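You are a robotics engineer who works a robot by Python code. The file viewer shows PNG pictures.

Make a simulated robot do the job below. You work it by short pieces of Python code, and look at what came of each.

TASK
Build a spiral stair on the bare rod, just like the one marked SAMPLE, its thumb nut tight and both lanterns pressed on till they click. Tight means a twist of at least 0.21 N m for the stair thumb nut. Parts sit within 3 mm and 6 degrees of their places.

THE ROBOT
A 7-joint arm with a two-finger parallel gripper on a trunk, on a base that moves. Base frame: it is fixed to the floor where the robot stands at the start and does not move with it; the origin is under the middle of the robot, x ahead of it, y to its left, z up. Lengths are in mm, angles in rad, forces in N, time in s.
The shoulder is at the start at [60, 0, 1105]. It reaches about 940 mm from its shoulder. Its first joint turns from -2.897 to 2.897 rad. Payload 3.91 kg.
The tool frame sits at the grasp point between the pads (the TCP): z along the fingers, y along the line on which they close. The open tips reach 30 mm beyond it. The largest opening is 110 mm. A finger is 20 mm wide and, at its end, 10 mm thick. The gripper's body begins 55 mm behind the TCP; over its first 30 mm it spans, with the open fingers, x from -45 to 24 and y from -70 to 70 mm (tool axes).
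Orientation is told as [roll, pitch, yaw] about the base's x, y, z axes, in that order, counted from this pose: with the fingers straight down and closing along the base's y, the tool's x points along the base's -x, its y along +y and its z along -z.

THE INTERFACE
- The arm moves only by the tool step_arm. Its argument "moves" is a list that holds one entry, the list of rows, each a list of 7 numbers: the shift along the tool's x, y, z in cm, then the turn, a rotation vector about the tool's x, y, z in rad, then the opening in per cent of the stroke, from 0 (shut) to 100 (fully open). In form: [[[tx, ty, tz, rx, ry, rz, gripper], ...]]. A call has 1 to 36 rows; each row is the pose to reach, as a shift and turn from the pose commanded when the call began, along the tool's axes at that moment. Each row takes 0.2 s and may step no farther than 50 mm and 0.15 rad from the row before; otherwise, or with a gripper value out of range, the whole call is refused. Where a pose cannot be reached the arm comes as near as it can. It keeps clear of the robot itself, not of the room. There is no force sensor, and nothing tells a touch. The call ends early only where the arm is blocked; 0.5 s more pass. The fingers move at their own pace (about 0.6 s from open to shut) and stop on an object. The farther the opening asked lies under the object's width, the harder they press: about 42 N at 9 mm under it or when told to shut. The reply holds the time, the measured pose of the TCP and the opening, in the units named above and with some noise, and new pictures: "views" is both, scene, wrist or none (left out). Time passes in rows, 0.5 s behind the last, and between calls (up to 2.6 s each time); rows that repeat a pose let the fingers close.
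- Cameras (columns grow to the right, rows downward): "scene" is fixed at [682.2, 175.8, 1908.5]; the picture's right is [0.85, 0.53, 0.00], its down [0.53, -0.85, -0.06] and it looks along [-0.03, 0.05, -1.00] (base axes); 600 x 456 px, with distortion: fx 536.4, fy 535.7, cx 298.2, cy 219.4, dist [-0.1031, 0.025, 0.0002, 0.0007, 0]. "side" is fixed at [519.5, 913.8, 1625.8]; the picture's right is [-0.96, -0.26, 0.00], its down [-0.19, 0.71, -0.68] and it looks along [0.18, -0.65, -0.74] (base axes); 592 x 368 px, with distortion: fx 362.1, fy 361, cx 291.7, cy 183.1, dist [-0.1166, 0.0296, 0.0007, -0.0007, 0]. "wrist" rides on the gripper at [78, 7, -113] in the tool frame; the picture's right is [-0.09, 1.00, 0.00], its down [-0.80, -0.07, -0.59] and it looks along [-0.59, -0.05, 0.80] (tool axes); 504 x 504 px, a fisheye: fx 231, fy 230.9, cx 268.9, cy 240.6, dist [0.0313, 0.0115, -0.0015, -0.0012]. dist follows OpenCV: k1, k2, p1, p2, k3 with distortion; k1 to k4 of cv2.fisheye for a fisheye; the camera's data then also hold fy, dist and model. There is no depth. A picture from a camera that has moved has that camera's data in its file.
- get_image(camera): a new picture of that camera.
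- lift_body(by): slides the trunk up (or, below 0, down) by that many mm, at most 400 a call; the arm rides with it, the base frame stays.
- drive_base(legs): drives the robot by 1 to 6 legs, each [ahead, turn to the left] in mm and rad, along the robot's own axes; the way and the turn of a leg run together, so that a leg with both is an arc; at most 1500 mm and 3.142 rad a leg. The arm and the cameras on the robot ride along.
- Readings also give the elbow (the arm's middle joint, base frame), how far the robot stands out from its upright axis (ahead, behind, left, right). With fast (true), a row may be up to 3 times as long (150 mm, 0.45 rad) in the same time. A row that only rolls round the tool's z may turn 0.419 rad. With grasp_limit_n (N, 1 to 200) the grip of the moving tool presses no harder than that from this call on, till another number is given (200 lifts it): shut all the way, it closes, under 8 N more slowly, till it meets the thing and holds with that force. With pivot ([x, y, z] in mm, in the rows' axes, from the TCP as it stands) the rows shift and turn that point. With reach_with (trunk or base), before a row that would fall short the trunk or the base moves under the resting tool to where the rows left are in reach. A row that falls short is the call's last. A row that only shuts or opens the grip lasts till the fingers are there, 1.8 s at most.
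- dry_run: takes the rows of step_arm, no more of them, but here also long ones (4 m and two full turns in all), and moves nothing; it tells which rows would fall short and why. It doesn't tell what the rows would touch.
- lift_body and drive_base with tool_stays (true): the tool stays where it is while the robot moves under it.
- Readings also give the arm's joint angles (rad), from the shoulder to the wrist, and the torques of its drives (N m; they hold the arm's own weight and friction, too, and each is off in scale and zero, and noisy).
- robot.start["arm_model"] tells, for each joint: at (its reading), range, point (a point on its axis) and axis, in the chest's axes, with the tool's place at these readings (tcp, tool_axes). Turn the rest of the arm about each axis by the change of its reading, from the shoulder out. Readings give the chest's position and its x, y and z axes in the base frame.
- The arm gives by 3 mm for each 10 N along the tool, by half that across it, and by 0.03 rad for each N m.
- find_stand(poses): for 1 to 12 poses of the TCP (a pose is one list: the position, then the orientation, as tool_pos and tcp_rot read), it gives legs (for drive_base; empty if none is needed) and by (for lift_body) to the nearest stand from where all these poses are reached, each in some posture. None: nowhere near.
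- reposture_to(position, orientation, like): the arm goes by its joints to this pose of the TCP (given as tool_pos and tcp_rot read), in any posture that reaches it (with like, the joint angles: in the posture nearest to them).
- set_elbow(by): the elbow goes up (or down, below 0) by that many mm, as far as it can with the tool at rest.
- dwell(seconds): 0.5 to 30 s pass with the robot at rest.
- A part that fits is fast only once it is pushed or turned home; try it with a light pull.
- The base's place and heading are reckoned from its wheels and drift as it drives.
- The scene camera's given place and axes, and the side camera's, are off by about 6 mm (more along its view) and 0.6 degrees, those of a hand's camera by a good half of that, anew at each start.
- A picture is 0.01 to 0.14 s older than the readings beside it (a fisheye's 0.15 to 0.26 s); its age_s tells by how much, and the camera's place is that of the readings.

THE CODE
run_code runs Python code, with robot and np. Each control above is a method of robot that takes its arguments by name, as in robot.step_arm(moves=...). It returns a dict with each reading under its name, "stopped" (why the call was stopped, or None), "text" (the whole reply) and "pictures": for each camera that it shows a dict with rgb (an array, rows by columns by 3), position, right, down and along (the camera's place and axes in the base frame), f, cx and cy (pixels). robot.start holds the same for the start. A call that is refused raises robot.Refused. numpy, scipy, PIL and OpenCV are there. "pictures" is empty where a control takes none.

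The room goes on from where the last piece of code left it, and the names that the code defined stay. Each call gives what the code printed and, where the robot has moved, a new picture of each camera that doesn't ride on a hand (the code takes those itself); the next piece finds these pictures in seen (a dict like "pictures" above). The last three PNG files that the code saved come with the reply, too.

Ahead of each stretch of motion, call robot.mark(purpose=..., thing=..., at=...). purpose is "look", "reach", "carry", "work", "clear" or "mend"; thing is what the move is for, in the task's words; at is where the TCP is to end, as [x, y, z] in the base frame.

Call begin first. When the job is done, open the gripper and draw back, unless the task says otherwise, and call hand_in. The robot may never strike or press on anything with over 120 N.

Request:
begin()

```text
The code runs in /workdir/runs/start0.
t: 0.0
tool_pos: [371.7, 146.0, 1046.1]
tcp_rot: [0.001, 0.0, 0.001]
opening: 110.0
joint angles: [-0.281, 0.103, 0.164, 2.281, -0.024, 0.759, 0.461]
joint torques: [0.22, -10.36, -0.14, -5.69, 0.0, 0.03, 0.08]
elbow: [134.7, 25.3, 1480.5]
trunk travel left (down, up): [-550.0, 60.0]
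robot x, y, heading: [2.0, 1.7, -0.003]
stands out: [431.0, 250.0, 258.0, 258.0]
chest position: [-0.1, -0.5, 1103.7]
chest axes: [[1.0, 0.0, 0.0], [0.0, 1.0, -0.0001], [0.0, 0.0001, 1.0]]
at 0 s; pictures: scene, side
```

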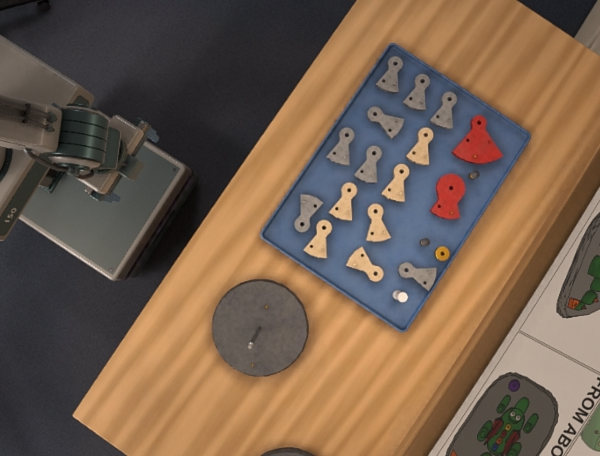

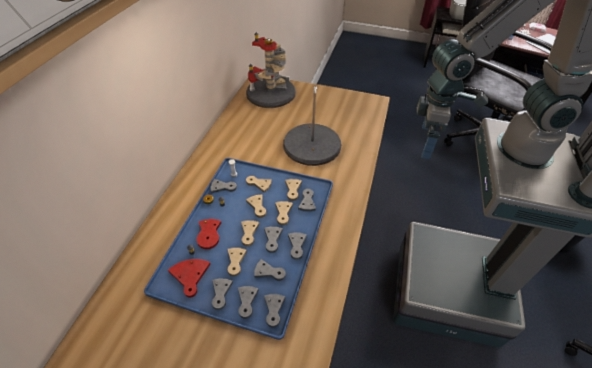

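```python
import cv2, json
from PIL import Image
s=robot.start
print(s.keys())
for k,v in s.items():
    if k not in('pictures',): print(k,v)
for k,p in s['pictures'].items():
    print(k,{a:b for a,b in p.items() if a!='rgb'})
def crop(img,x0,y0,x1,y1,sc,name):
    c=img[y0:y1,x0:x1]
    c=cv2.resize(c,None,fx=sc,fy=sc,interpolation=cv2.INTER_CUBIC)
    Image.fromarray(c).save(name)
crop(s['pictures']['scene']['rgb'],250,30,540,340,4,'a.png')
crop(s['pictures']['side']['rgb'],230,20,350,170,7,'b.png')
w=robot.get_image(camera='wrist')
print(w.keys())
Image.fromarray(w['pictures']['wrist']['rgb']).resize((1008,1008)).save('c.png')
print({a:b for a,b in w['pictures']['wrist'].items() if a!='rgb'})
```

```text
dict_keys(['stopped', 'text', 't', 'tool_pos', 'tcp_rot', 'opening', 'joint angles', 'joint torques', 'elbow', 'trunk travel left (down, up)', 'robot x, y, heading', 'stands out', 'chest position', 'chest axes', 'pictures', 'arm_model'])
stopped None
text t: 0.0
tool_pos: [371.7, 146.0, 1046.1]
tcp_rot: [0.001, 0.0, 0.001]
opening: 110.0
joint angles: [-0.281, 0.103, 0.164, 2.281, -0.024, 0.759, 0.461]
joint torques: [0.22, -10.36, -0.14, -5.69, 0.0, 0.03, 0.08]
elbow: [134.7, 25.3, 1480.5]
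trunk travel left (down, up): [-550.0, 60.0]
robot x, y, heading: [2.0, 1.7, -0.003]
stands out: [431.0, 250.0, 258.0, 258.0]
chest position: [-0.1, -0.5, 1103.7]
chest axes: [[1.0, 0.0, 0.0], [0.0, 1.0, -0.0001], [0.0, 0.0001, 1.0]]
t 0.0
tool_pos [371.7, 146.0, 1046.1]
tcp_rot [0.001, 0.0, 0.001]
opening 110.0
joint angles [-0.281, 0.103, 0.164, 2.281, -0.024, 0.759, 0.461]
joint torques [0.22, -10.36, -0.14, -5.69, 0.0, 0.03, 0.08]
elbow [134.7, 25.3, 1480.5]
trunk travel left (down, up) [-550.0, 60.0]
robot x, y, heading [2.0, 1.7, -0.003]
stands out [431.0, 250.0, 258.0, 258.0]
chest position [-0.1, -0.5, 1103.7]
chest axes [[1.0, 0.0, 0.0], [0.0, 1.0, -0.0001], [0.0, 0.0001, 1.0]]
arm_model {'at': [-0.28047, 0.10315, 0.16406, 2.28097, -0.02461, 0.75904, 0.46129], 'range': [[-2.86234, 2.86234], [-1.46608, 2.05949], [-2.56563, 2.56563], [0.03491, 2.56563], [-2.86234, 2.86234], [-2.00713, 2.00713], [-3.00197, 3.00197]], 'point': [[60.0, -0.1, -159.9], [60.0, -0.1, 0.1], [71.3, 3.1, 113.5], [131.5, 26.9, 374.2], [225.5, 72.5, 319.0], [372.2, 145.5, 146.3], [372.2, 145.5, 76.3]], 'axis': [[0.0, 0.0001, -1.0], [-0.2768, 0.9609, 0.0001], [0.0989, 0.0284, 0.9947], [-0.4291, 0.9031, 0.0169], [0.6163, 0.3064, -0.7254], [-0.4452, 0.8954, 0.0], [0.0, 0.0, -1.0]], 'slides': [False, False, False, False, False, False, False], 'tcp': [372.2, 145.5, -58.7], 'tool_axes': [[-1.0, 0.0, 0.0], [0.0, 1.0, 0.0], [0.0, 0.0, -1.0]]}
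scene {'position': array([ 682.2,  175.8, 1908.5]), 'right': array([0.8477, 0.5306, 0.    ]), 'down': array([ 0.5295, -0.8459, -0.0641]), 'along': array([-0.034 ,  0.0544, -0.9979]), 'f': 536.4, 'cx': 298.2, 'cy': 219.4, 'fy': 535.7, 'dist': array([-0.1031,  0.025 ,  0.0002,  0.0007,  0.    ]), 'model': 'radial', 'age_s': 0.029}
wrist {'position': array([ 295.1,  151.7, 1158.5]), 'right': array([ 8.730e-02,  9.962e-01, -2.000e-04]), 'down': array([ 0.8012, -0.0702,  0.5943]), 'along': array([ 0.592 , -0.0521, -0.8043]), 'f': 231.0, 'cx': 268.9, 'cy': 240.6, 'fy': 230.9, 'dist': array([ 0.0313,  0.0115, -0.0015, -0.0012]), 'model': 'fisheye', 'age_s': 0.231}
side {'position': array([ 519.5,  913.8, 1625.8]), 'right': array([-0.9644, -0.2643,  0.    ]), 'down': array([-0.1948,  0.7107, -0.676 ]), 'along': array([ 0.1787, -0.652 , -0.7369]), 'f': 362.1, 'cx': 291.7, 'cy': 183.1, 'fy': 361.0, 'dist': array([-0.1166,  0.0296,  0.0007, -0.0007,  0.    ]), 'model': 'radial', 'age_s': 0.055}
dict_keys(['stopped', 'text', 'taken', 'pictures'])
{'position': array([ 295.1,  151.7, 1158.5]), 'right': array([ 8.730e-02,  9.962e-01, -2.000e-04]), 'down': array([ 0.8012, -0.0702,  0.5943]), 'along': array([ 0.592 , -0.0521, -0.8043]), 'f': 231.0, 'cx': 268.9, 'cy': 240.6, 'fy': 230.9, 'dist': array([ 0.0313,  0.0115, -0.0015, -0.0012]), 'model': 'fisheye', 'age_s': 0.231}
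at 0 s; pictures: a.png, b.png, c.png
```

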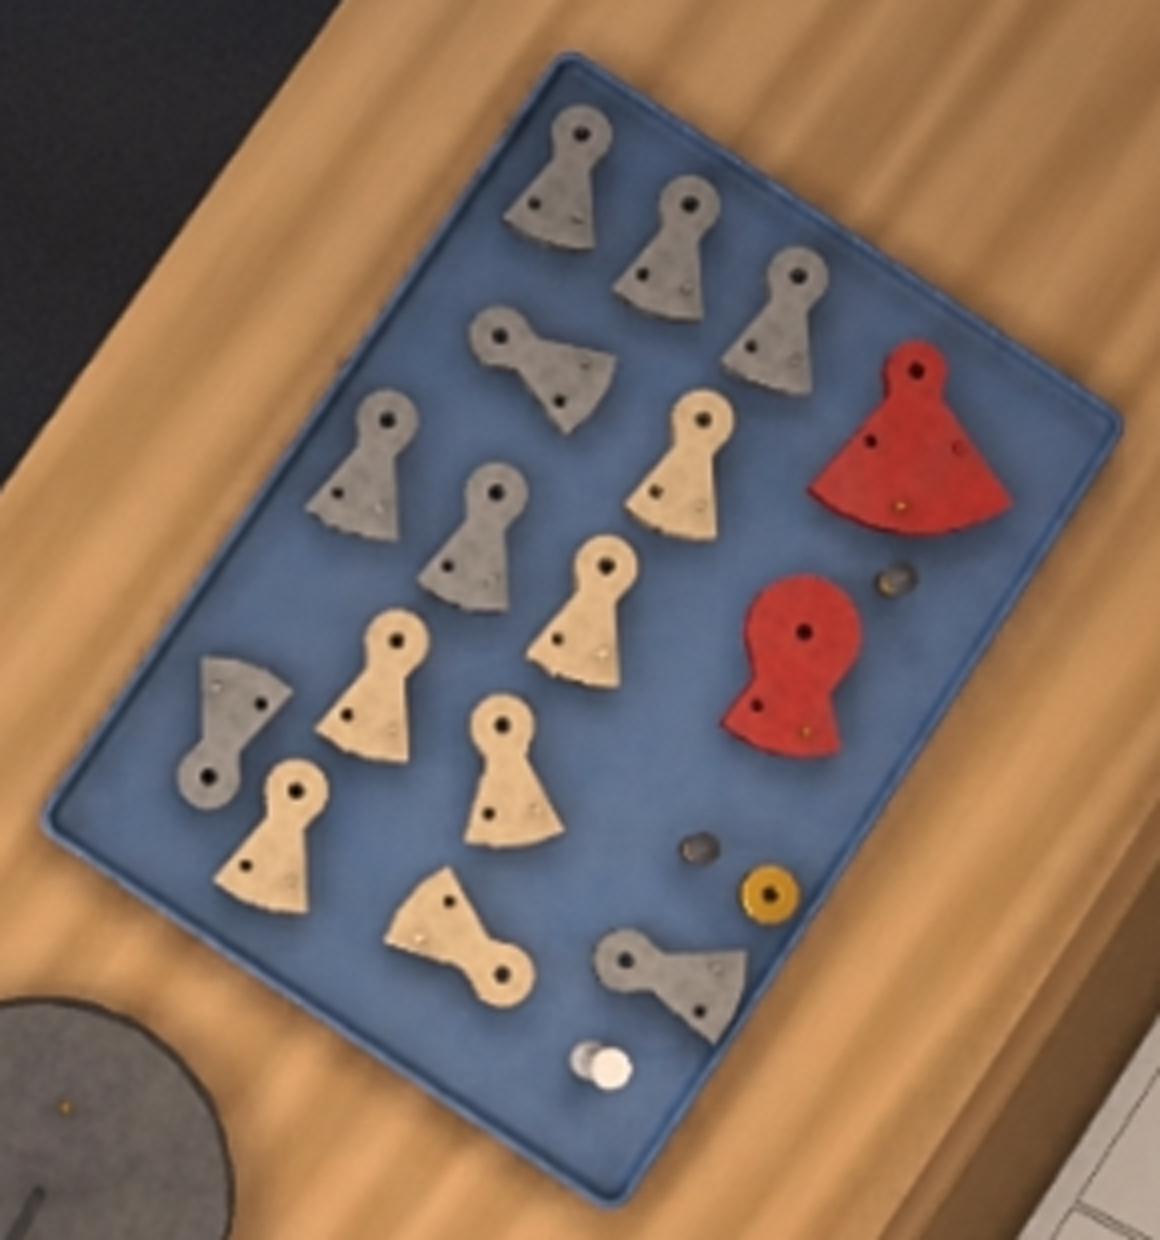

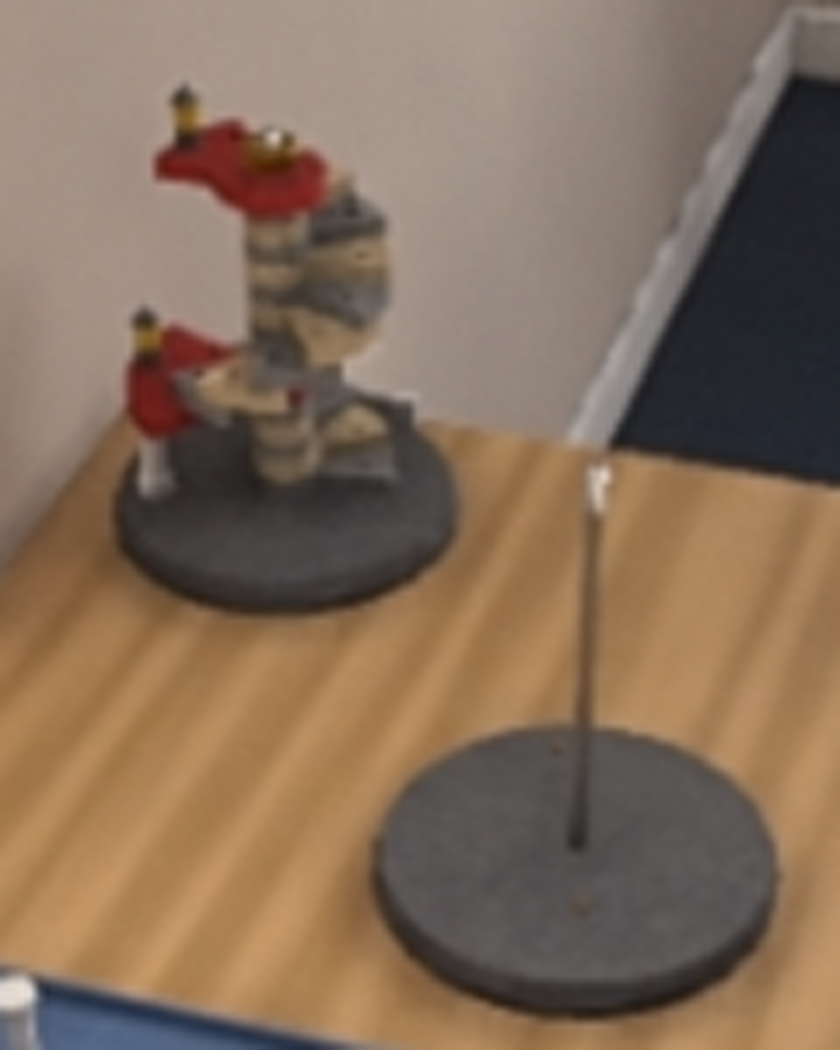

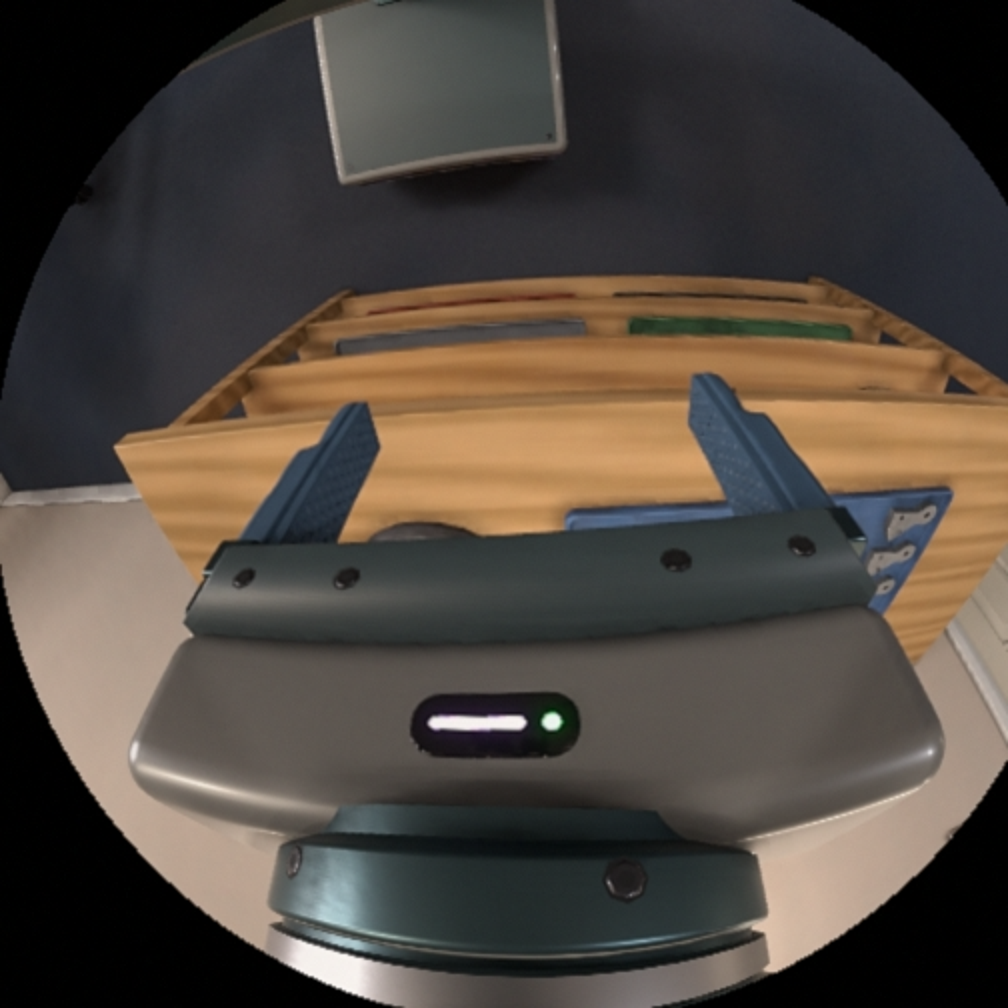

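```python
from scipy.spatial.transform import Rotation as Rot
from scipy.optimize import least_squares
def getavg(cam,n=12):
    ims=[];
    for i in range(n):
        p=robot.get_image(camera=cam)['pictures'][cam]; ims.append(p['rgb'].astype(np.float32))
    q=dict(p); q['rgb']=np.clip(np.mean(ims,0)+.5,0,255).astype(np.uint8); q['f32']=np.mean(ims,0); q['sd']=np.std(ims,0).mean()
    return q
def camR(p): return np.stack([p['right'],p['down'],p['along']],0).astype(float)
def proj(p,P):
    P=np.atleast_2d(np.asarray(P,float)); c=(P-p['position'])@camR(p).T
    d=p['dist']
    if p['model']=='fisheye':
        r=np.hypot(c[:,0],c[:,1]); th=np.arctan2(r,c[:,2]); td=th*(1+d[0]*th**2+d[1]*th**4+d[2]*th**6+d[3]*th**8)
        k=td/np.maximum(r,1e-9); x=c[:,0]*k;y=c[:,1]*k
    else:
        a=c[:,0]/c[:,2];b=c[:,1]/c[:,2];r2=a*a+b*b;k=1+d[0]*r2+d[1]*r2**2+d[4]*r2**3
        x=a*k+2*d[2]*a*b+d[3]*(r2+2*a*a); y=b*k+d[2]*(r2+2*b*b)+2*d[3]*a*b
    return np.stack([p['f']*x+p['cx'],p['fy']*y+p['cy']],1)
def ray(p,uv):
    uv=np.atleast_2d(np.asarray(uv,float)); d=p['dist']
    x=(uv[:,0]-p['cx'])/p['f'];y=(uv[:,1]-p['cy'])/p['fy']
    if p['model']=='fisheye':
        td=np.hypot(x,y); th=td.copy()
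        for i in range(20):
            f=th*(1+d[0]*th**2+d[1]*th**4+d[2]*th**6+d[3]*th**8)-td
            th-=f/(1+3*d[0]*th**2+5*d[1]*th**4+7*d[2]*th**6+9*d[3]*th**8)
        k=np.sin(th)/np.maximum(td,1e-9); c=np.stack([x*k,y*k,np.cos(th)],1)
    else:
        a=x.copy();b=y.copy()
        for i in range(30):
            r2=a*a+b*b;k=1+d[0]*r2+d[1]*r2**2+d[4]*r2**3
            a=(x-2*d[2]*a*b-d[3]*(r2+2*a*a))/k; b=(y-d[2]*(r2+2*b*b)-2*d[3]*a*b)/k
        c=np.stack([a,b,np.ones_like(a)],1); c/=np.linalg.norm(c,axis=1)[:,None]
    return c@camR(p)
def onz(p,uv,z):
    r=ray(p,uv); t=(z-p['position'][2])/r[:,2]; return p['position']+r*t[:,None]
def tri(obs):
    A=np.zeros((3,3));b=np.zeros(3);L=[]
    for p,uv in obs:
        r=ray(p,uv)[0];M=np.eye(3)-np.outer(r,r);A+=M;b+=M@p['position'];L.append((M,p['position']))
    X=np.linalg.solve(A,b); return X,[round(float(np.linalg.norm(M@(X-o))),2) for M,o in L]
def crop(img,x0,y0,x1,y1,sc,name,grid=0,pts=None,gam=1.0):
    c=img[y0:y1,x0:x1].astype(np.float32)
    c=cv2.resize(c,None,fx=sc,fy=sc,interpolation=cv2.INTER_CUBIC)
    c=(255*(np.clip(c,0,255)/255)**gam).astype(np.uint8).copy()
    if grid:
        for x in range((x0//grid+1)*grid,x1,grid):
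            X=int((x-x0+.5)*sc); cv2.line(c,(X,0),(X,8),(0,255,0),1); cv2.putText(c,str(x),(X-10,20),0,.4,(0,255,0),1)
        for y in range((y0//grid+1)*grid,y1,grid):
            Y=int((y-y0+.5)*sc); cv2.line(c,(0,Y),(8,Y),(0,255,0),1); cv2.putText(c,str(y),(10,Y+4),0,.4,(0,255,0),1)
    if pts is not None:
        for u,v in pts: cv2.circle(c,(int(round((u-x0+.5)*sc)),int(round((v-y0+.5)*sc))),1,(0,255,255),-1)
    if name: Image.fromarray(c).save(name)
    return c
SC=getavg('scene');SD=getavg('side');print(SC['sd'],SD['sd'])
crop(SD['f32'],240,25,305,112,12,'a.png',10,gam=.8)
crop(SD['f32'],140,150,340,345,6,'b.png',10)
crop(SC['f32'],200,265,335,456,6,'c.png',10,gam=.8)
```

```text
0.7166573 0.71652263
at 0 s; pictures: a.png, b.png, c.png
```

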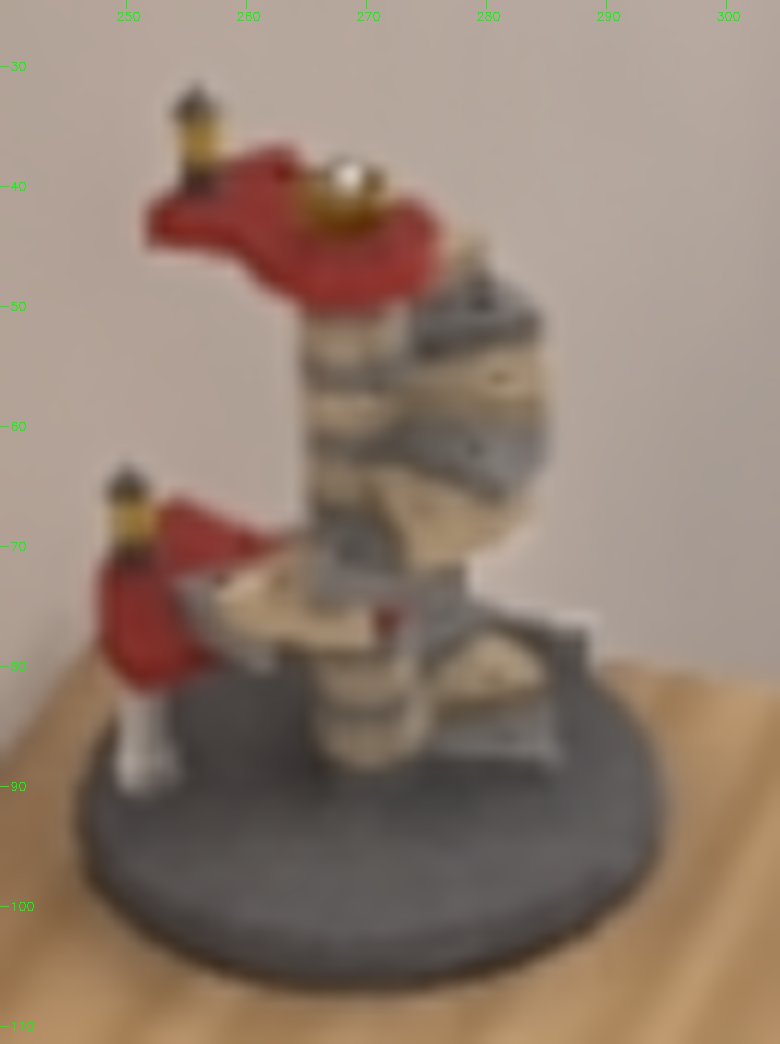

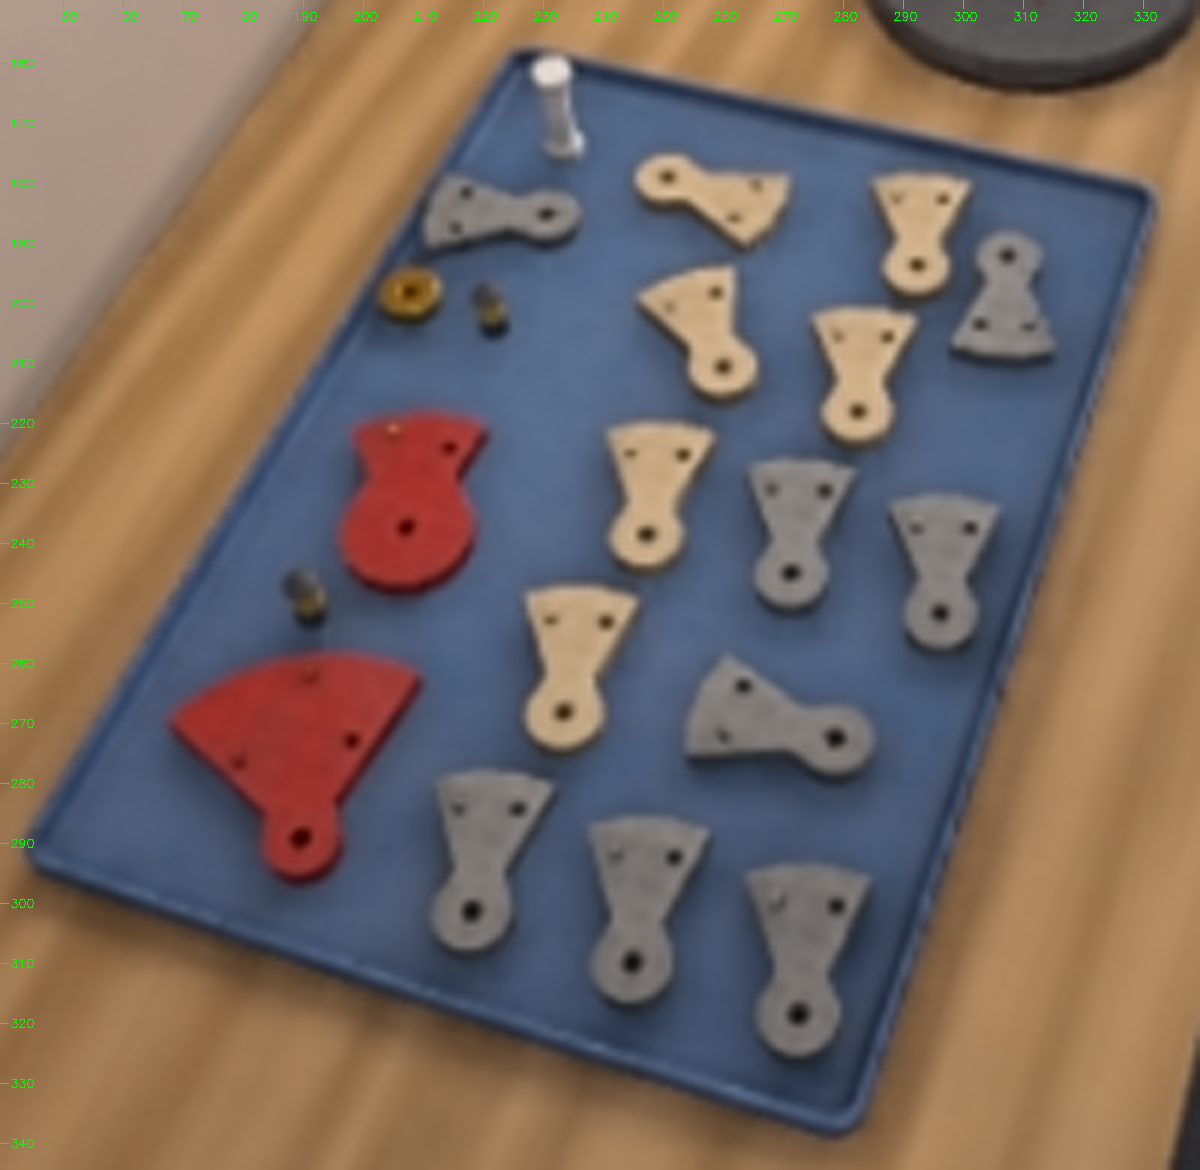

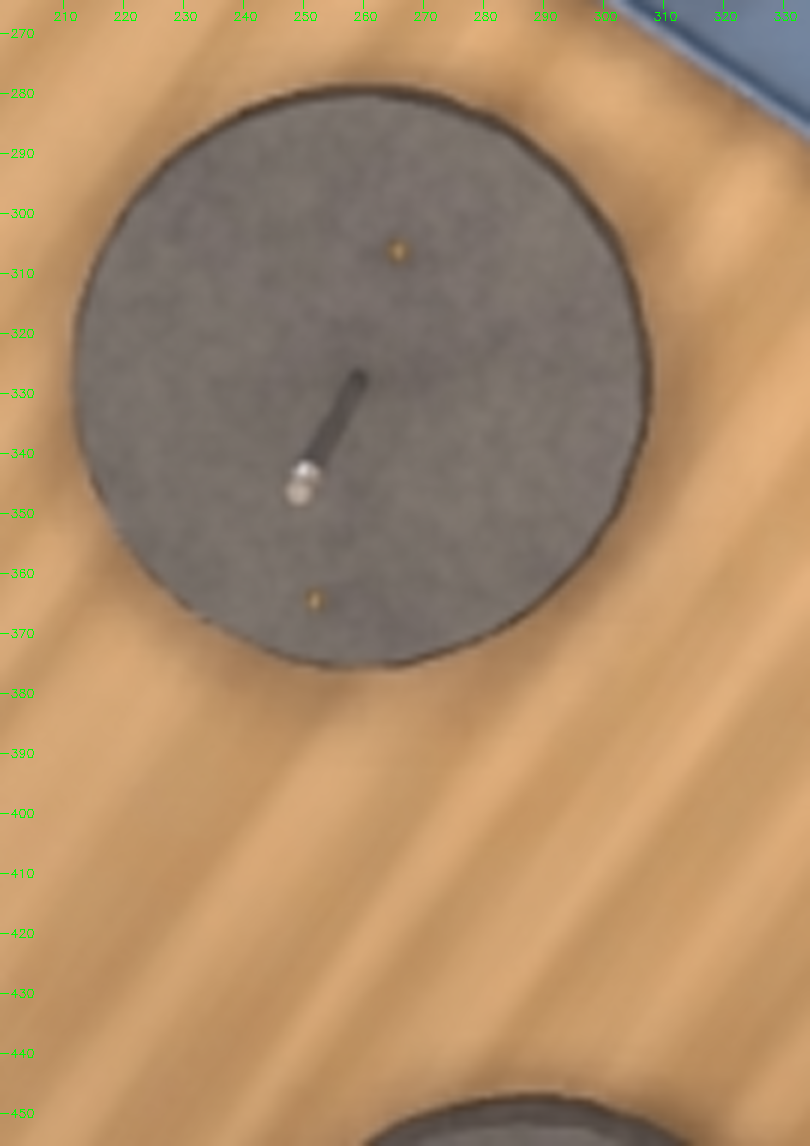

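```python
def refine_dark(p,uv,r=3,sign=1):
    g=p['f32'].mean(2); u,v=uv
    for it in range(4):
        x0,y0=int(round(u)),int(round(v)); 
        Y,X=np.mgrid[y0-r-1:y0+r+2,x0-r-1:x0+r+2]; G=g[Y,X]*sign
        d=np.hypot(X-u,Y-v); bg=np.median(G[(d>r-.7)&(d<r+.7)])
        W=np.clip(bg-G-0.15*(bg-G[d<r].min()),0,None)*(d<r); u=(W*X).sum()/W.sum(); v=(W*Y).sum()/W.sum()
    return np.array([u,v])
# scene crop px (x4 from 250,30), side crop px (x6 from 140,150)
sc=lambda x,y:(250+x/4-.5,30+y/4-.5); sd=lambda x,y:(140+x/6-.5,150+y/6-.5)
raw={'G1':((581,133),(534,203),(798,1014),(836,906)),
'G2':((689,204),(642,274),(632,962),(674,857)),
'G3':((798,276),(751,346),(472,911),(517,808)),
'G4':((499,336),(559,401),(836,738),(743,686)),
'G5':((387,420),(337,492),(940,613),(970,528)),
'G6':((496,492),(447,566),(791,573),(824,490)),
'G7':((208,777),(261,703),(1007,256),(980,324)),
'G8':((626,960),(699,1011),(546,214),(466,192)),
'T1':((703,420),(656,491),(564,712),(606,621)),
'T2':((606,566),(557,639),(647,534),(683,454)),
'T3':((396,640),(347,715),(858,411),(887,336)),
'T4':((502,725),(489,814),(723,367),(716,292)),
'T5':((296,791),(245,865),(917,265),(942,199)),
'T6':((502,975),(449,901),(667,177),(734,218)),
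'L':((916,370),(870,441),(301,838),(351,740)),
'R':((804,632),(756,705),(406,527),(449,448))}
PX={}
for k,(a,b,c,d) in raw.items():
    a=refine_dark(SC,sc(*a),4);b=refine_dark(SC,sc(*b),3);c=refine_dark(SD,sd(*c),3);d=refine_dark(SD,sd(*d),2)
    PX[k]=(a,b,c,d)
    A,e=tri([(SC,a),(SD,c)]);B,e2=tri([(SC,b),(SD,d)])
    print(k,A.round(1),e,B.round(1),e2,np.linalg.norm((B-A)[:2]).round(1),np.degrees(np.arctan2(*(B-A)[1::-1])).round(1))
s7=lambda x,y:(230+x/7-.5,20+y/7-.5); s6=lambda x,y:(200+x/6-.5,265+y/6-.5)
print('rodbase',tri([(SC,s6(358,378)),(SD,s7(577,845))]))
print('rodtop',tri([(SC,s6(299,492)),(SD,s7(599,468))]))
print('peg1',tri([(SC,s6(398,251)),(SD,s7(582,905))]))
print('peg2',tri([(SC,s6(315,600)),(SD,s7(556,746))]))
print('pillar top',tri([(SC,sc(611,1068)),(SD,sd(551,71))]))
print('nut',tri([(SC,sc(770,894)),(SD,sd(411,291))]))
print('lant',tri([(SC,sc(703,849)),(SD,sd(486,291))]),tri([(SC,sc(901,577)),(SD,sd(301,579))]))
```

```text
G1 [643.8 618.9 827.1] [0.99, 0.99] [642.4 573.6 827.4] [1.04, 1.04] 45.4 -91.8
G2 [710.9 616.8 827.9] [0.89, 0.89] [709.4 571.3 828. ] [1.24, 1.24] 45.4 -91.8
G3 [778.2 614.4 827.9] [0.76, 0.76] [776.6 568.8 828.2] [1.27, 1.27] 45.6 -92.0
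G4 [663.6 503.5 827.6] [1.11, 1.11] [707.3 490.8 828.1] [1.14, 1.14] 45.4 -16.2
G5 [637.7 434.8 828.1] [1.09, 1.09] [636.2 389.1 827.9] [1.22, 1.22] 45.7 -91.9
G6 [704.6 432.4 828.5] [1.35, 1.35] [703.3 387.  827.9] [1.18, 1.18] 45.4 -91.7
G7 [657.4 231.2 829.5] [1.4, 1.4] [659.9 276.5 829.2] [1.15, 1.15] 45.4 86.8
G8 [884.8 264.2 828.1] [1.43, 1.43] [929.5 262.  829. ] [0.89, 0.89] 44.7 -2.8
T1 [775.1 522.3 828. ] [1.07, 1.07] [773.5 476.8 827.7] [1.06, 1.06] 45.5 -92.0
T2 [771.9 430.2 828.1] [1.05, 1.05] [770.5 385.  827.7] [1.48, 1.48] 45.2 -91.7
T3 [701.4 340.6 828.1] [1.28, 1.28] [700.1 295.  828.8] [1.47, 1.47] 45.6 -91.6
T4 [769.3 332.4 828.2] [1.22, 1.22] [787.1 290.6 828.2] [1.33, 1.33] 45.5 -67.0
T5 [698.3 248.5 829.2] [1.23, 1.23] [697.2 203.3 829.5] [1.64, 1.64] 45.2 -91.4
T6 [835.1 225.  829. ] [1.2, 1.2] [793.7 242.2 828.8] [1.65, 1.65] 44.9 157.4
L [856.  604.9 827.7] [0.84, 0.84] [854.3 559.4 828.7] [0.9, 0.9] 45.5 -92.2
R [875.7 455.6 828.2] [1.08, 1.08] [874.6 410.3 827.8] [1.21, 1.21] 45.3 -91.4
rodbase (array([695.67384604,  10.94265791, 837.52730835]), [1.49, 1.49])
rodtop (array([ 695.64770128,    8.43019129, 1043.81441478]), [0.94, 0.94])
peg1 (array([684.01922595,  53.5741444 , 838.97178318]), [0.93, 0.93])
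peg2 (array([722.56627557, -58.62180968, 838.36932685]), [1.48, 1.48])
pillar top (array([896.88690039, 212.57391447, 876.10392262]), [1.53, 1.53])
nut (array([928.53539777, 331.11483152, 831.55242091]), [0.91, 0.91])
lant (array([886.26741719, 330.9127883 , 844.49479248]), [1.98, 1.98]) (array([900.49814214, 501.99782182, 845.15494155]), [1.35, 1.35])
at 0 s; pictures: none, as the robot has not moved
```

```python
print('tray corners')
for a,b in [((566,55),(850,1133)),((1122,425),(27,858)),((615,1205),(519,48)),((44,826),(1155,190))]:
    print(tri([(SC,sc(*a)),(SD,sd(*b))]))
print('shelf corner',tri([(SC,(73,416)),(SD,(389.5,97))]))
print('front edge',onz(SC,[(73,416),(200,225),(355,2)],814).round())
print('back edge',onz(SD,[(244,81),(180,170),(50,362)],814).round())
print('back edge sc',onz(SC,[(595,170),(400,440)],814).round())
print('sample base',onz(SD,[(270.5,90.5)],837).round(),onz(SD,[(268.5,39)],1044).round())
print('robot base front',tri([(SC,(191,170)),(SD,(412,223))]),tri([(SC,(117,280)),(SD,(412,223))]),tri([(SC,(191,170)),(SD,(400,312))]))
# orthophoto
def ortho(p,x0,x1,y0,y1,z,res,key='f32'):
    xs=np.arange(x1,x0,-res);ys=np.arange(y1,y0,-res)
    X,Y=np.meshgrid(xs,ys,indexing='ij')
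    uv=proj(p,np.stack([X.ravel(),Y.ravel(),np.full(X.size,z)],1)).astype(np.float32)
    src=p[key] if key in p else p['rgb'].astype(np.float32)
    return cv2.remap(src,uv[:,0].reshape(X.shape),uv[:,1].reshape(X.shape),cv2.INTER_CUBIC)
def save_ortho(p,x0,x1,y0,y1,z,res,name,grid=20,gam=1.,pts=None):
    o=ortho(p,x0,x1,y0,y1,z,res); o=(255*(np.clip(o,0,255)/255)**gam).astype(np.uint8).copy()
    for x in range((int(x0)//grid+1)*grid,int(x1),grid):
        r=int((x1-x)/res); cv2.line(o,(0,r),(8,r),(0,255,0)); cv2.putText(o,str(x),(10,r+4),0,.4,(0,255,0),1)
    for y in range((int(y0)//grid+1)*grid,int(y1),grid):
        c=int((y1-y)/res); cv2.line(o,(c,0),(c,8),(0,255,0)); cv2.putText(o,str(y),(c-10,20),0,.4,(0,255,0),1)
    if pts is not None:
        for q in pts: cv2.circle(o,(int(round((y1-q[1])/res)),int(round((x1-q[0])/res))),1,(0,255,255),-1)
    if name: Image.fromarray(o).save(name)
    return o
save_ortho(SC,590,970,150,670,828,.4,'a.png');
Image.fromarray(cv2.resize(SD['rgb'],None,fx=2.5,fy=2.5,interpolation=cv2.INTER_CUBIC)).save('b.png')
Image.fromarray(cv2.resize(SC['rgb'],None,fx=2.2,fy=2.2,interpolation=cv2.INTER_CUBIC)).save('c.png')
```

```text
tray corners
(array([613.75641011, 654.73664859, 820.13287343]), [0.62, 0.62])
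(array([963.75471648, 642.29827959, 820.39844847]), [0.03, 0.03])
(array([944.07564619, 156.81171509, 829.34582208]), [1.26, 1.26])
(array([598.46267964, 165.88174875, 825.58824548]), [0.15, 0.15])
shelf corner (array([ 465.69731139, -355.83425551,  814.35771595]), [1.2, 1.2])
front edge [[ 467. -356.  814.]
 [ 480.  119.  814.]
 [ 500.  695.  814.]]
back edge [[1062. -311.  814.]
 [1074.  235.  814.]
 [1088.  853.  814.]]
back edge sc [[1123.  659.  814.]
 [1059.  -36.  814.]]
sample base [[ 921. -237.  837.]] [[ 924. -251. 1044.]]
robot base front (array([361.59180851, 205.35650764, 748.24104013]), [23.45, 23.45]) (array([ 244.50167293, -191.54165547,  265.72030707]), [6.64, 6.64]) (array([242.91423427, 221.6003212 , 186.13072761]), [0.82, 0.82])
at 0 s; pictures: a.png, b.png, c.png
```

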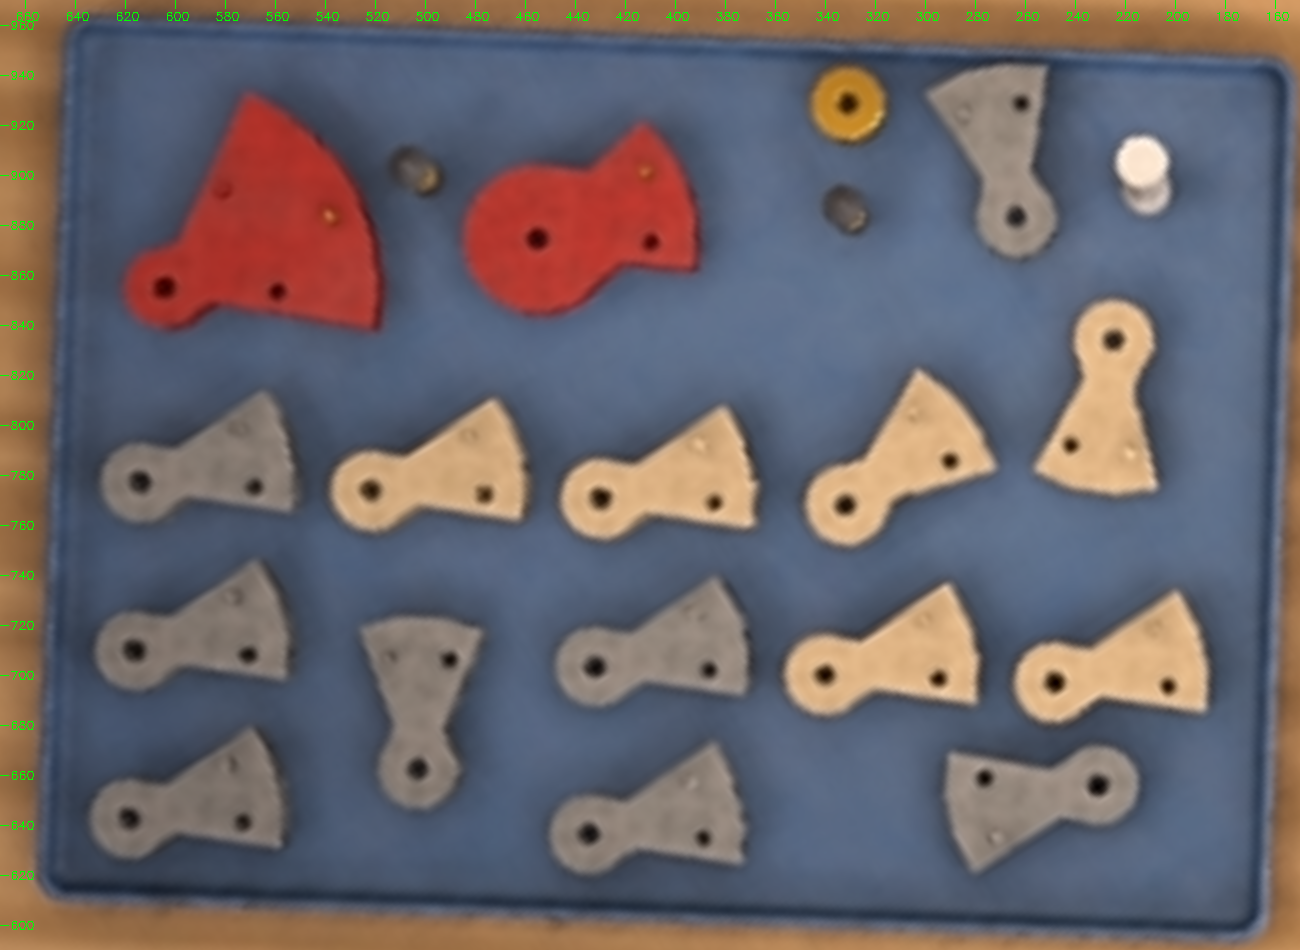

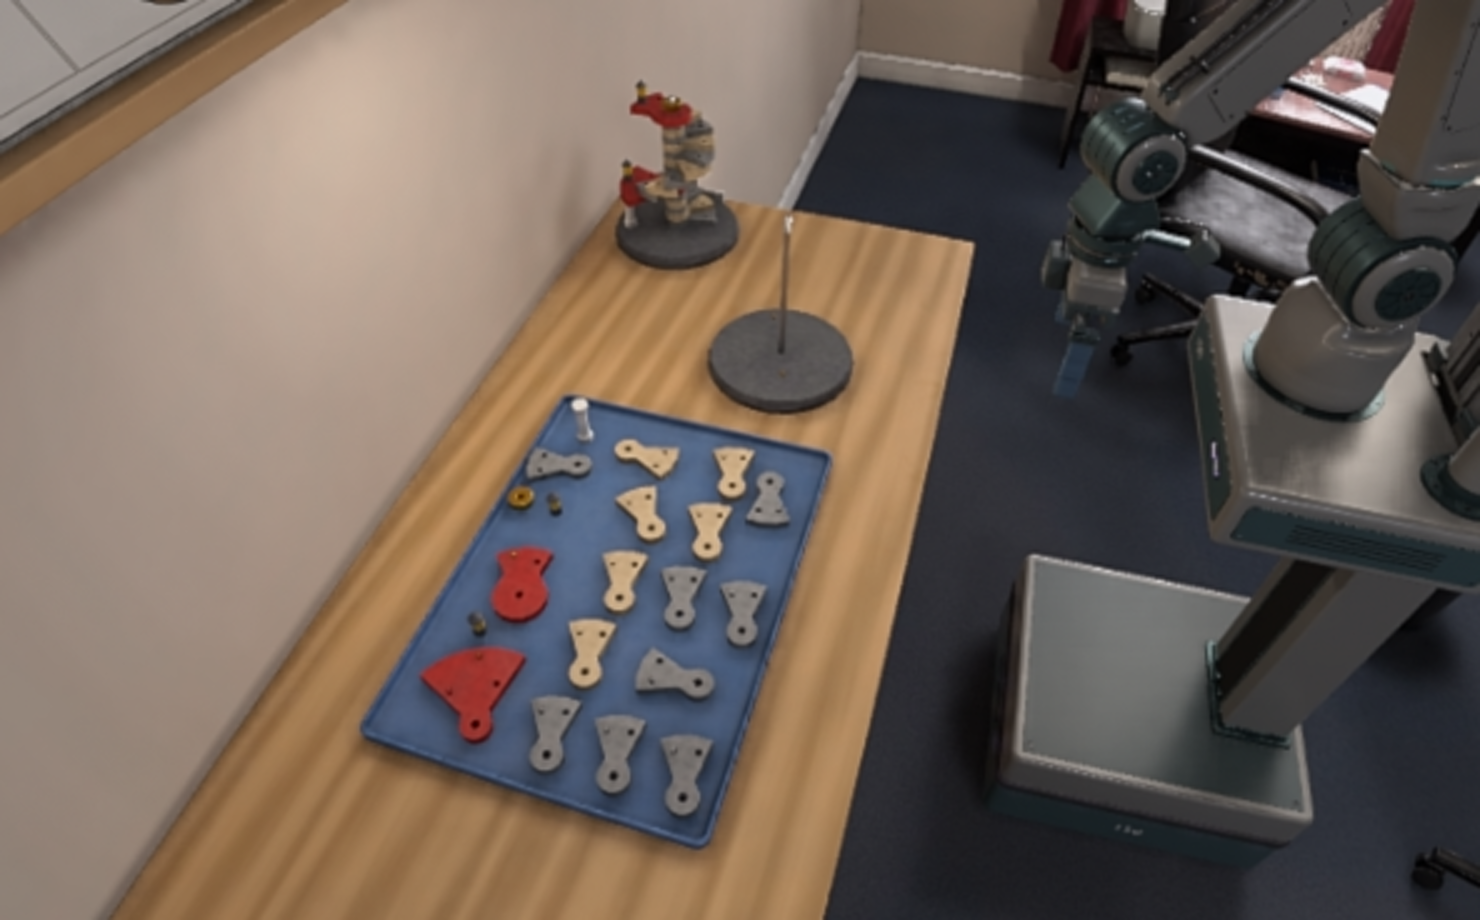

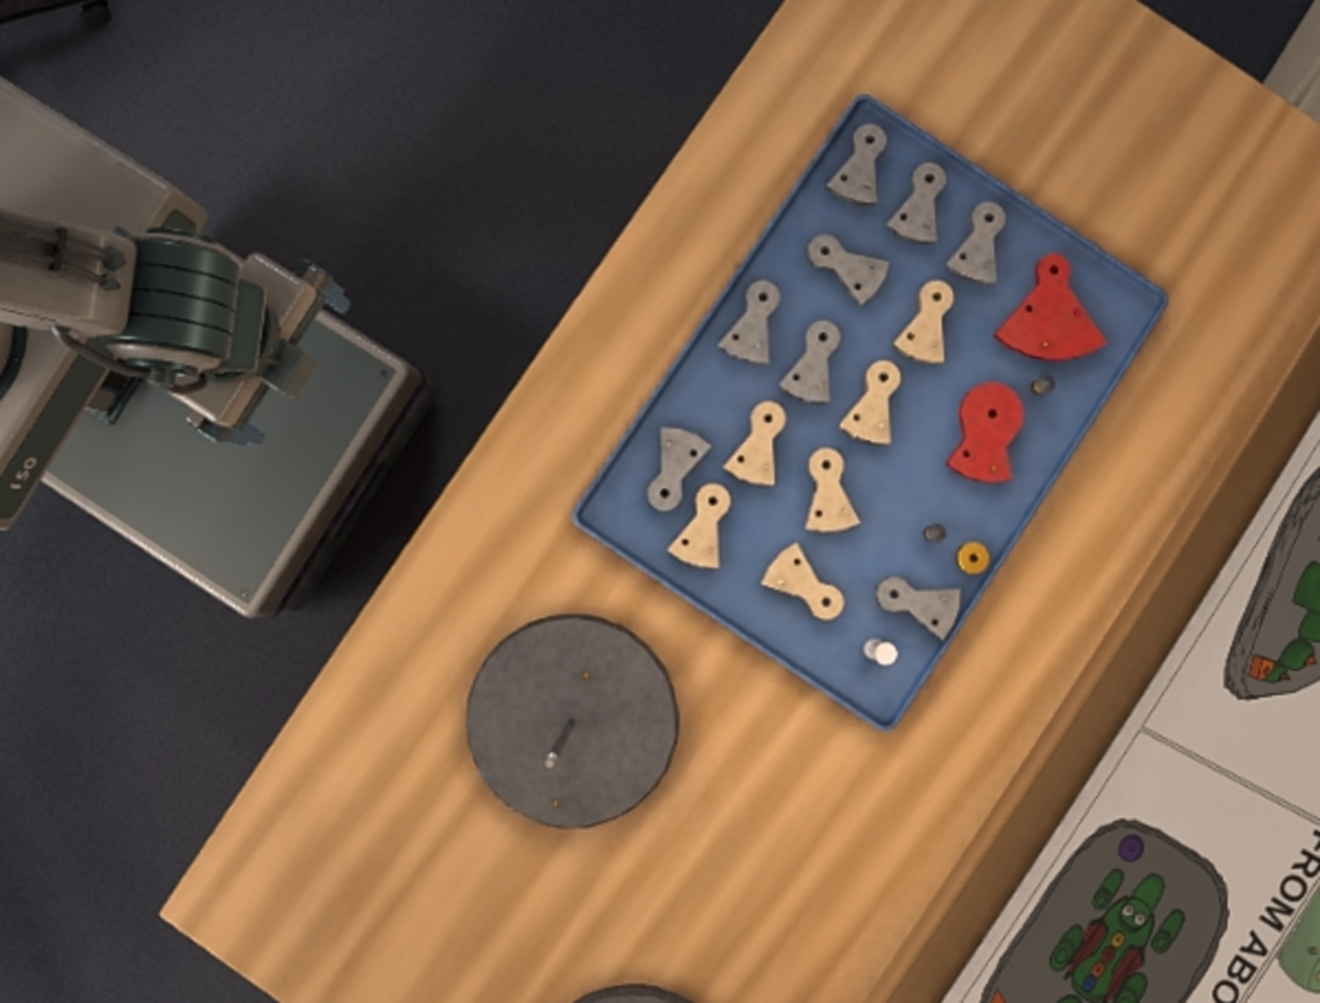

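```python
AM=robot.start['arm_model']; Q0=np.array(AM['at']); QR=np.array(AM['range']); AP=np.array(AM['point']); AX=np.array(AM['axis']); AX/=np.linalg.norm(AX,axis=1)[:,None]
R0=np.diag([-1.,1,-1])
def rv(v): return Rot.from_rotvec(v).as_matrix()
def fk(q):
    R=np.eye(3);t=np.zeros(3);P=[];A=[]
    for i in range(7):
        P.append(R@AP[i]+t);A.append(R@AX[i])
        Ri=rv(AX[i]*(q[i]-Q0[i])); t=t+R@(AP[i]-Ri@AP[i]); R=R@Ri
    return R@np.array(AM['tcp'])+t,R@np.array(AM['tool_axes']).T,np.array(P),np.array(A)
def rpy2R(r): return Rot.from_euler('xyz',r).as_matrix()@R0
def R2rpy(R): return Rot.from_matrix(R@R0.T).as_euler('xyz')
def Rz(a): a=np.radians(a); return np.array([[np.cos(a),-np.sin(a),0],[np.sin(a),np.cos(a),0],[0,0,1]])
def Rtool(psi,tau):
    # fingers point to azimuth psi, tilted tau from vertical; camera on top for tau>0
    t=np.radians(tau); z=np.array([np.sin(t),0,-np.cos(t)]); x=np.array([np.cos(t),0,np.sin(t)]); y=np.cross(z,x)
    return Rz(psi)@np.stack([x,y,z],1)
def ik(p,R,q,iters=60,up=0.3):
    q=np.array(q,float)
    for it in range(iters):
        pp,RR,P,A=fk(q); e=np.r_[(p-pp)/300,Rot.from_matrix(R@RR.T).as_rotvec()]
        J=np.r_[np.cross(A,pp-P).T/300,A.T]
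        Ji=J.T@np.linalg.inv(J@J.T+1e-4*np.eye(6))
        mid=QR.mean(1);half=(QR[:,1]-QR[:,0])/2;u=(q-mid)/half
        g=-0.5*u**7; g[2]-=up*q[2]*.3
        dq=Ji@e+(np.eye(7)-Ji@J)@g*.5
        n=np.abs(dq).max(); dq*=min(1,.3/n)
        q=np.clip(q+dq,QR[:,0],QR[:,1])
    pp,RR,P,A=fk(q)
    return q,np.linalg.norm(p-pp),np.linalg.norm(Rot.from_matrix(R@RR.T).as_rotvec())
print(fk(np.zeros(7))[2].round(),fk(np.zeros(7))[3].round(2))
def segdist(a,b,c,d):
    s=np.linspace(0,1,30)[:,None]; return np.linalg.norm((a+(b-a)*s)[:,None]-(c+(d-c)*s)[None],axis=2).min()
GT=np.array([-5.5,0,26.])
def test(chest,G,psi,tau=50):
    R=Rtool(psi,tau); p=np.array(G)-R@GT-chest
    az=np.degrees(np.arctan2(p[1],p[0]-60)); rel=(psi-az)%360
    q=np.array([-np.radians(az),.6,0,1.6,0,1.,0]); best=None
    for s in (1,-1):
        q[6]=s*np.radians(rel-180)
        r=ik(p,R,q)
        if best is None or r[1]+300*r[2]<best[1]+300*best[2]-.5 : best=r
    q,ep,er=best; P=fk(q)[2]+chest
    return q.round(2),round(ep,1),round(er,2),round(segdist(P[3],P[5],np.array([696,10,837.]),np.array([696,10,1044.])))
chest=np.array([200,290,1104.])
for psi in range(0,360,20): print(psi,test(chest,[696,10,843],psi))
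for k,G,psi in [('G1',(644,619,822),-78),('G3',(778,614,822),-78),('L',(856,605,822),-64),('T5',(698,248,822),-78),('G8',(885,264,822),11),('T6',(835,225,822),171),('G4',(664,503,822),-2),('G7',(657,231,822),101)]:
    print(k,test(chest,G,psi))
```

```text
[[  60.   -0. -160.]
 [  60.   -0.    0.]
 [  60.   -0.  114.]
 [  98.   -0.  380.]
 [  60.   -0.  492.]
 [  60.   -0.  730.]
 [  60.   -0.  800.]] [[ 0.  0. -1.]
 [-0.  1.  0.]
 [-0. -0.  1.]
 [ 0.  1.  0.]
 [-0. -0.  1.]
 [ 0.  1.  0.]
 [-0. -0.  1.]]
0 (array([ 0.12,  1.06, -0.8 ,  2.2 , -0.86, -1.3 , -2.54]), np.float64(0.0), np.float64(0.0), 164)
20 (array([ 1.59,  1.13,  0.86,  2.03, -2.21, -0.15, -2.43]), np.float64(0.0), np.float64(0.0), 173)
40 (array([1.15, 0.95, 0.3 , 1.83, 1.  , 0.76, 0.61]), np.float64(0.0), np.float64(0.0), 173)
60 (array([ 0.86,  1.01, -0.04,  1.59,  0.93,  1.17,  0.54]), np.float64(0.0), np.float64(0.0), 162)
80 (array([0.86, 1.1 , 0.03, 1.36, 0.64, 1.36, 0.55]), np.float64(0.0), np.float64(0.0), 144)
100 (array([0.83, 1.2 , 0.11, 1.13, 0.38, 1.56, 0.49]), np.float64(0.0), np.float64(0.0), 118)
120 (array([0.74, 1.28, 0.12, 0.94, 0.18, 1.74, 0.35]), np.float64(0.0), np.float64(0.0), 80)
140 (array([0.62, 1.33, 0.04, 0.83, 0.04, 1.85, 0.1 ]), np.float64(0.0), np.float64(0.0), 42)
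160 (array([ 0.49,  1.32, -0.07,  0.85, -0.07,  1.83, -0.17]), np.float64(0.0), np.float64(0.0), 50)
180 (array([ 0.37,  1.26, -0.13,  0.98, -0.23,  1.7 , -0.4 ]), np.float64(0.0), np.float64(0.0), 91)
200 (array([ 0.3 ,  1.17, -0.09,  1.19, -0.45,  1.5 , -0.52]), np.float64(0.0), np.float64(0.0), 126)
220 (array([ 0.28,  1.07, -0.01,  1.42, -0.71,  1.31, -0.55]), np.float64(0.0), np.float64(0.0), 150)
240 (array([ 0.1 ,  0.99, -0.19,  1.66, -0.83,  0.99, -0.64]), np.float64(0.0), np.float64(0.0), 173)
260 (array([-0.08,  0.95, -0.4 ,  1.88, -1.05,  0.65, -0.6 ]), np.float64(0.0), np.float64(0.0), 173)
280 (array([ 0.61,  0.89,  0.4 ,  2.09,  1.23, -1.07,  2.76]), np.float64(0.0), np.float64(0.0), 169)
300 (array([ 1.09,  1.08,  0.84,  2.24,  0.77, -1.29,  2.47]), np.float64(0.0), np.float64(0.0), 167)
320 (array([ 1.27,  1.08,  0.84,  2.32,  0.44, -1.08,  2.29]), np.float64(0.0), np.float64(0.0), 173)
340 (array([-0.09,  1.09, -0.85,  2.3 , -0.52, -1.16, -2.33]), np.float64(0.0), np.float64(0.0), 173)
G1 (array([-0.98,  1.15, -0.04,  1.33, -0.57,  1.38, -0.5 ]), np.float64(0.0), np.float64(0.0), 652)
G3 (array([-0.84,  1.38, -0.11,  0.8 , -0.59,  1.53, -0.79]), np.float64(0.0), np.float64(0.0), 595)
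L (array([-0.75,  1.43, -0.06,  0.68, -0.78,  1.41, -1.  ]), np.float64(0.0), np.float64(0.0), 567)
T5 (array([-0.67,  0.96, -0.42,  2.06, -1.02,  0.61, -0.41]), np.float64(0.0), np.float64(0.0), 409)
G8 (array([-0.44,  1.11, -0.71,  1.94, -0.61, -0.9 , -2.29]), np.float64(0.0), np.float64(0.0), 222)
T6 (array([0.12, 1.54, 0.  , 0.42, 0.03, 1.88, 0.04]), np.float64(18.0), np.float64(0.17), 224)
G4 (array([ 0.1 ,  1.23,  0.9 ,  2.38,  0.7 , -1.54,  2.53]), np.float64(0.0), np.float64(0.0), 327)
G7 (array([ 0.45,  0.96, -0.05,  1.84,  0.76,  1.14,  0.27]), np.float64(0.0), np.float64(0.0), 51)
at 0 s; pictures: none, as the robot has not moved
```

```python
print(onz(SD,[(570,350),(450,142),(457,117),(590,250)],20).round(),onz(SC,[(43,8),(2,14)],20).round())
print(onz(SD,[(480,75),(520,110),(560,120)],450).round())
ps=[]
for G,psi in [((778,614,822),-78),((856,605,822),-64),((696,10,843),120),((696,10,843),220)]:
    R=Rtool(psi,50); ps.append(list(np.array(G)-R@GT)+list(R2rpy(R)))
print(robot.find_stand(poses=[[float(x) for x in p] for p in ps])['text'])
```

```text
[[ -569.   146.    20.]
 [  -44. -1169.    20.]
 [ -108. -1486.    20.]
 [ -811.  -459.    20.]] [[-623.  446.   20.]
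 [-751.  345.   20.]]
[[ -117. -1365.   450.]
 [ -316. -1031.   450.]
 [ -541. -1004.   450.]]
legs: [[0.0, 0.927], [375.0, 0.0], [0.0, -0.927]]
by: -100.0
at 0 s; pictures: scene, side
```

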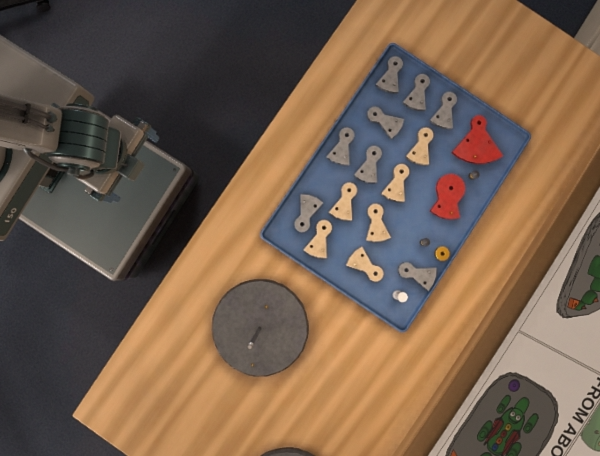

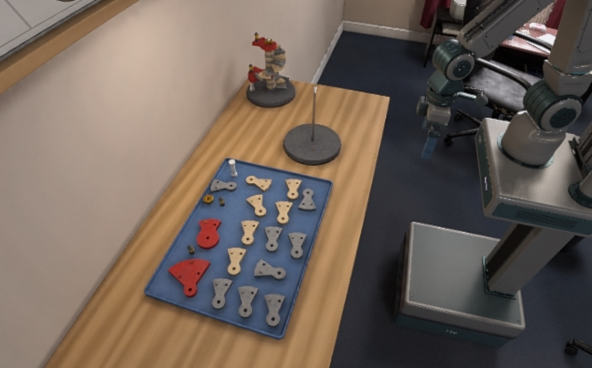

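```python
robot.mark(purpose='reach',thing='stand in front of the tray and the bare rod',at=[562,436,1046])
r=robot.drive_base(legs=[[0,1.3],[222,0],[130,-1.3],[33,0]])
print(r['text'])
```

```text
t: 9.2
tool_pos: [560.8, 421.9, 1045.7]
tcp_rot: [0.001, -0.001, -0.016]
opening: 110.0
joint angles: [-0.281, 0.105, 0.164, 2.281, -0.024, 0.759, 0.463]
joint torques: [0.34, -10.62, -0.12, -5.92, -0.01, 0.05, 0.03]
elbow: [317.5, 310.2, 1478.8]
trunk travel left (down, up): [-550.0, 60.0]
robot x, y, heading: [184.2, 284.4, -0.02]
stands out: [431.0, 258.0, 258.0, 258.0]
chest position: [185.4, 282.7, 1103.8]
chest axes: [[0.9999, -0.0162, -0.0001], [0.0162, 0.9999, -0.0001], [0.0001, 0.0001, 1.0]]
at 9 s; pictures: scene, side
```

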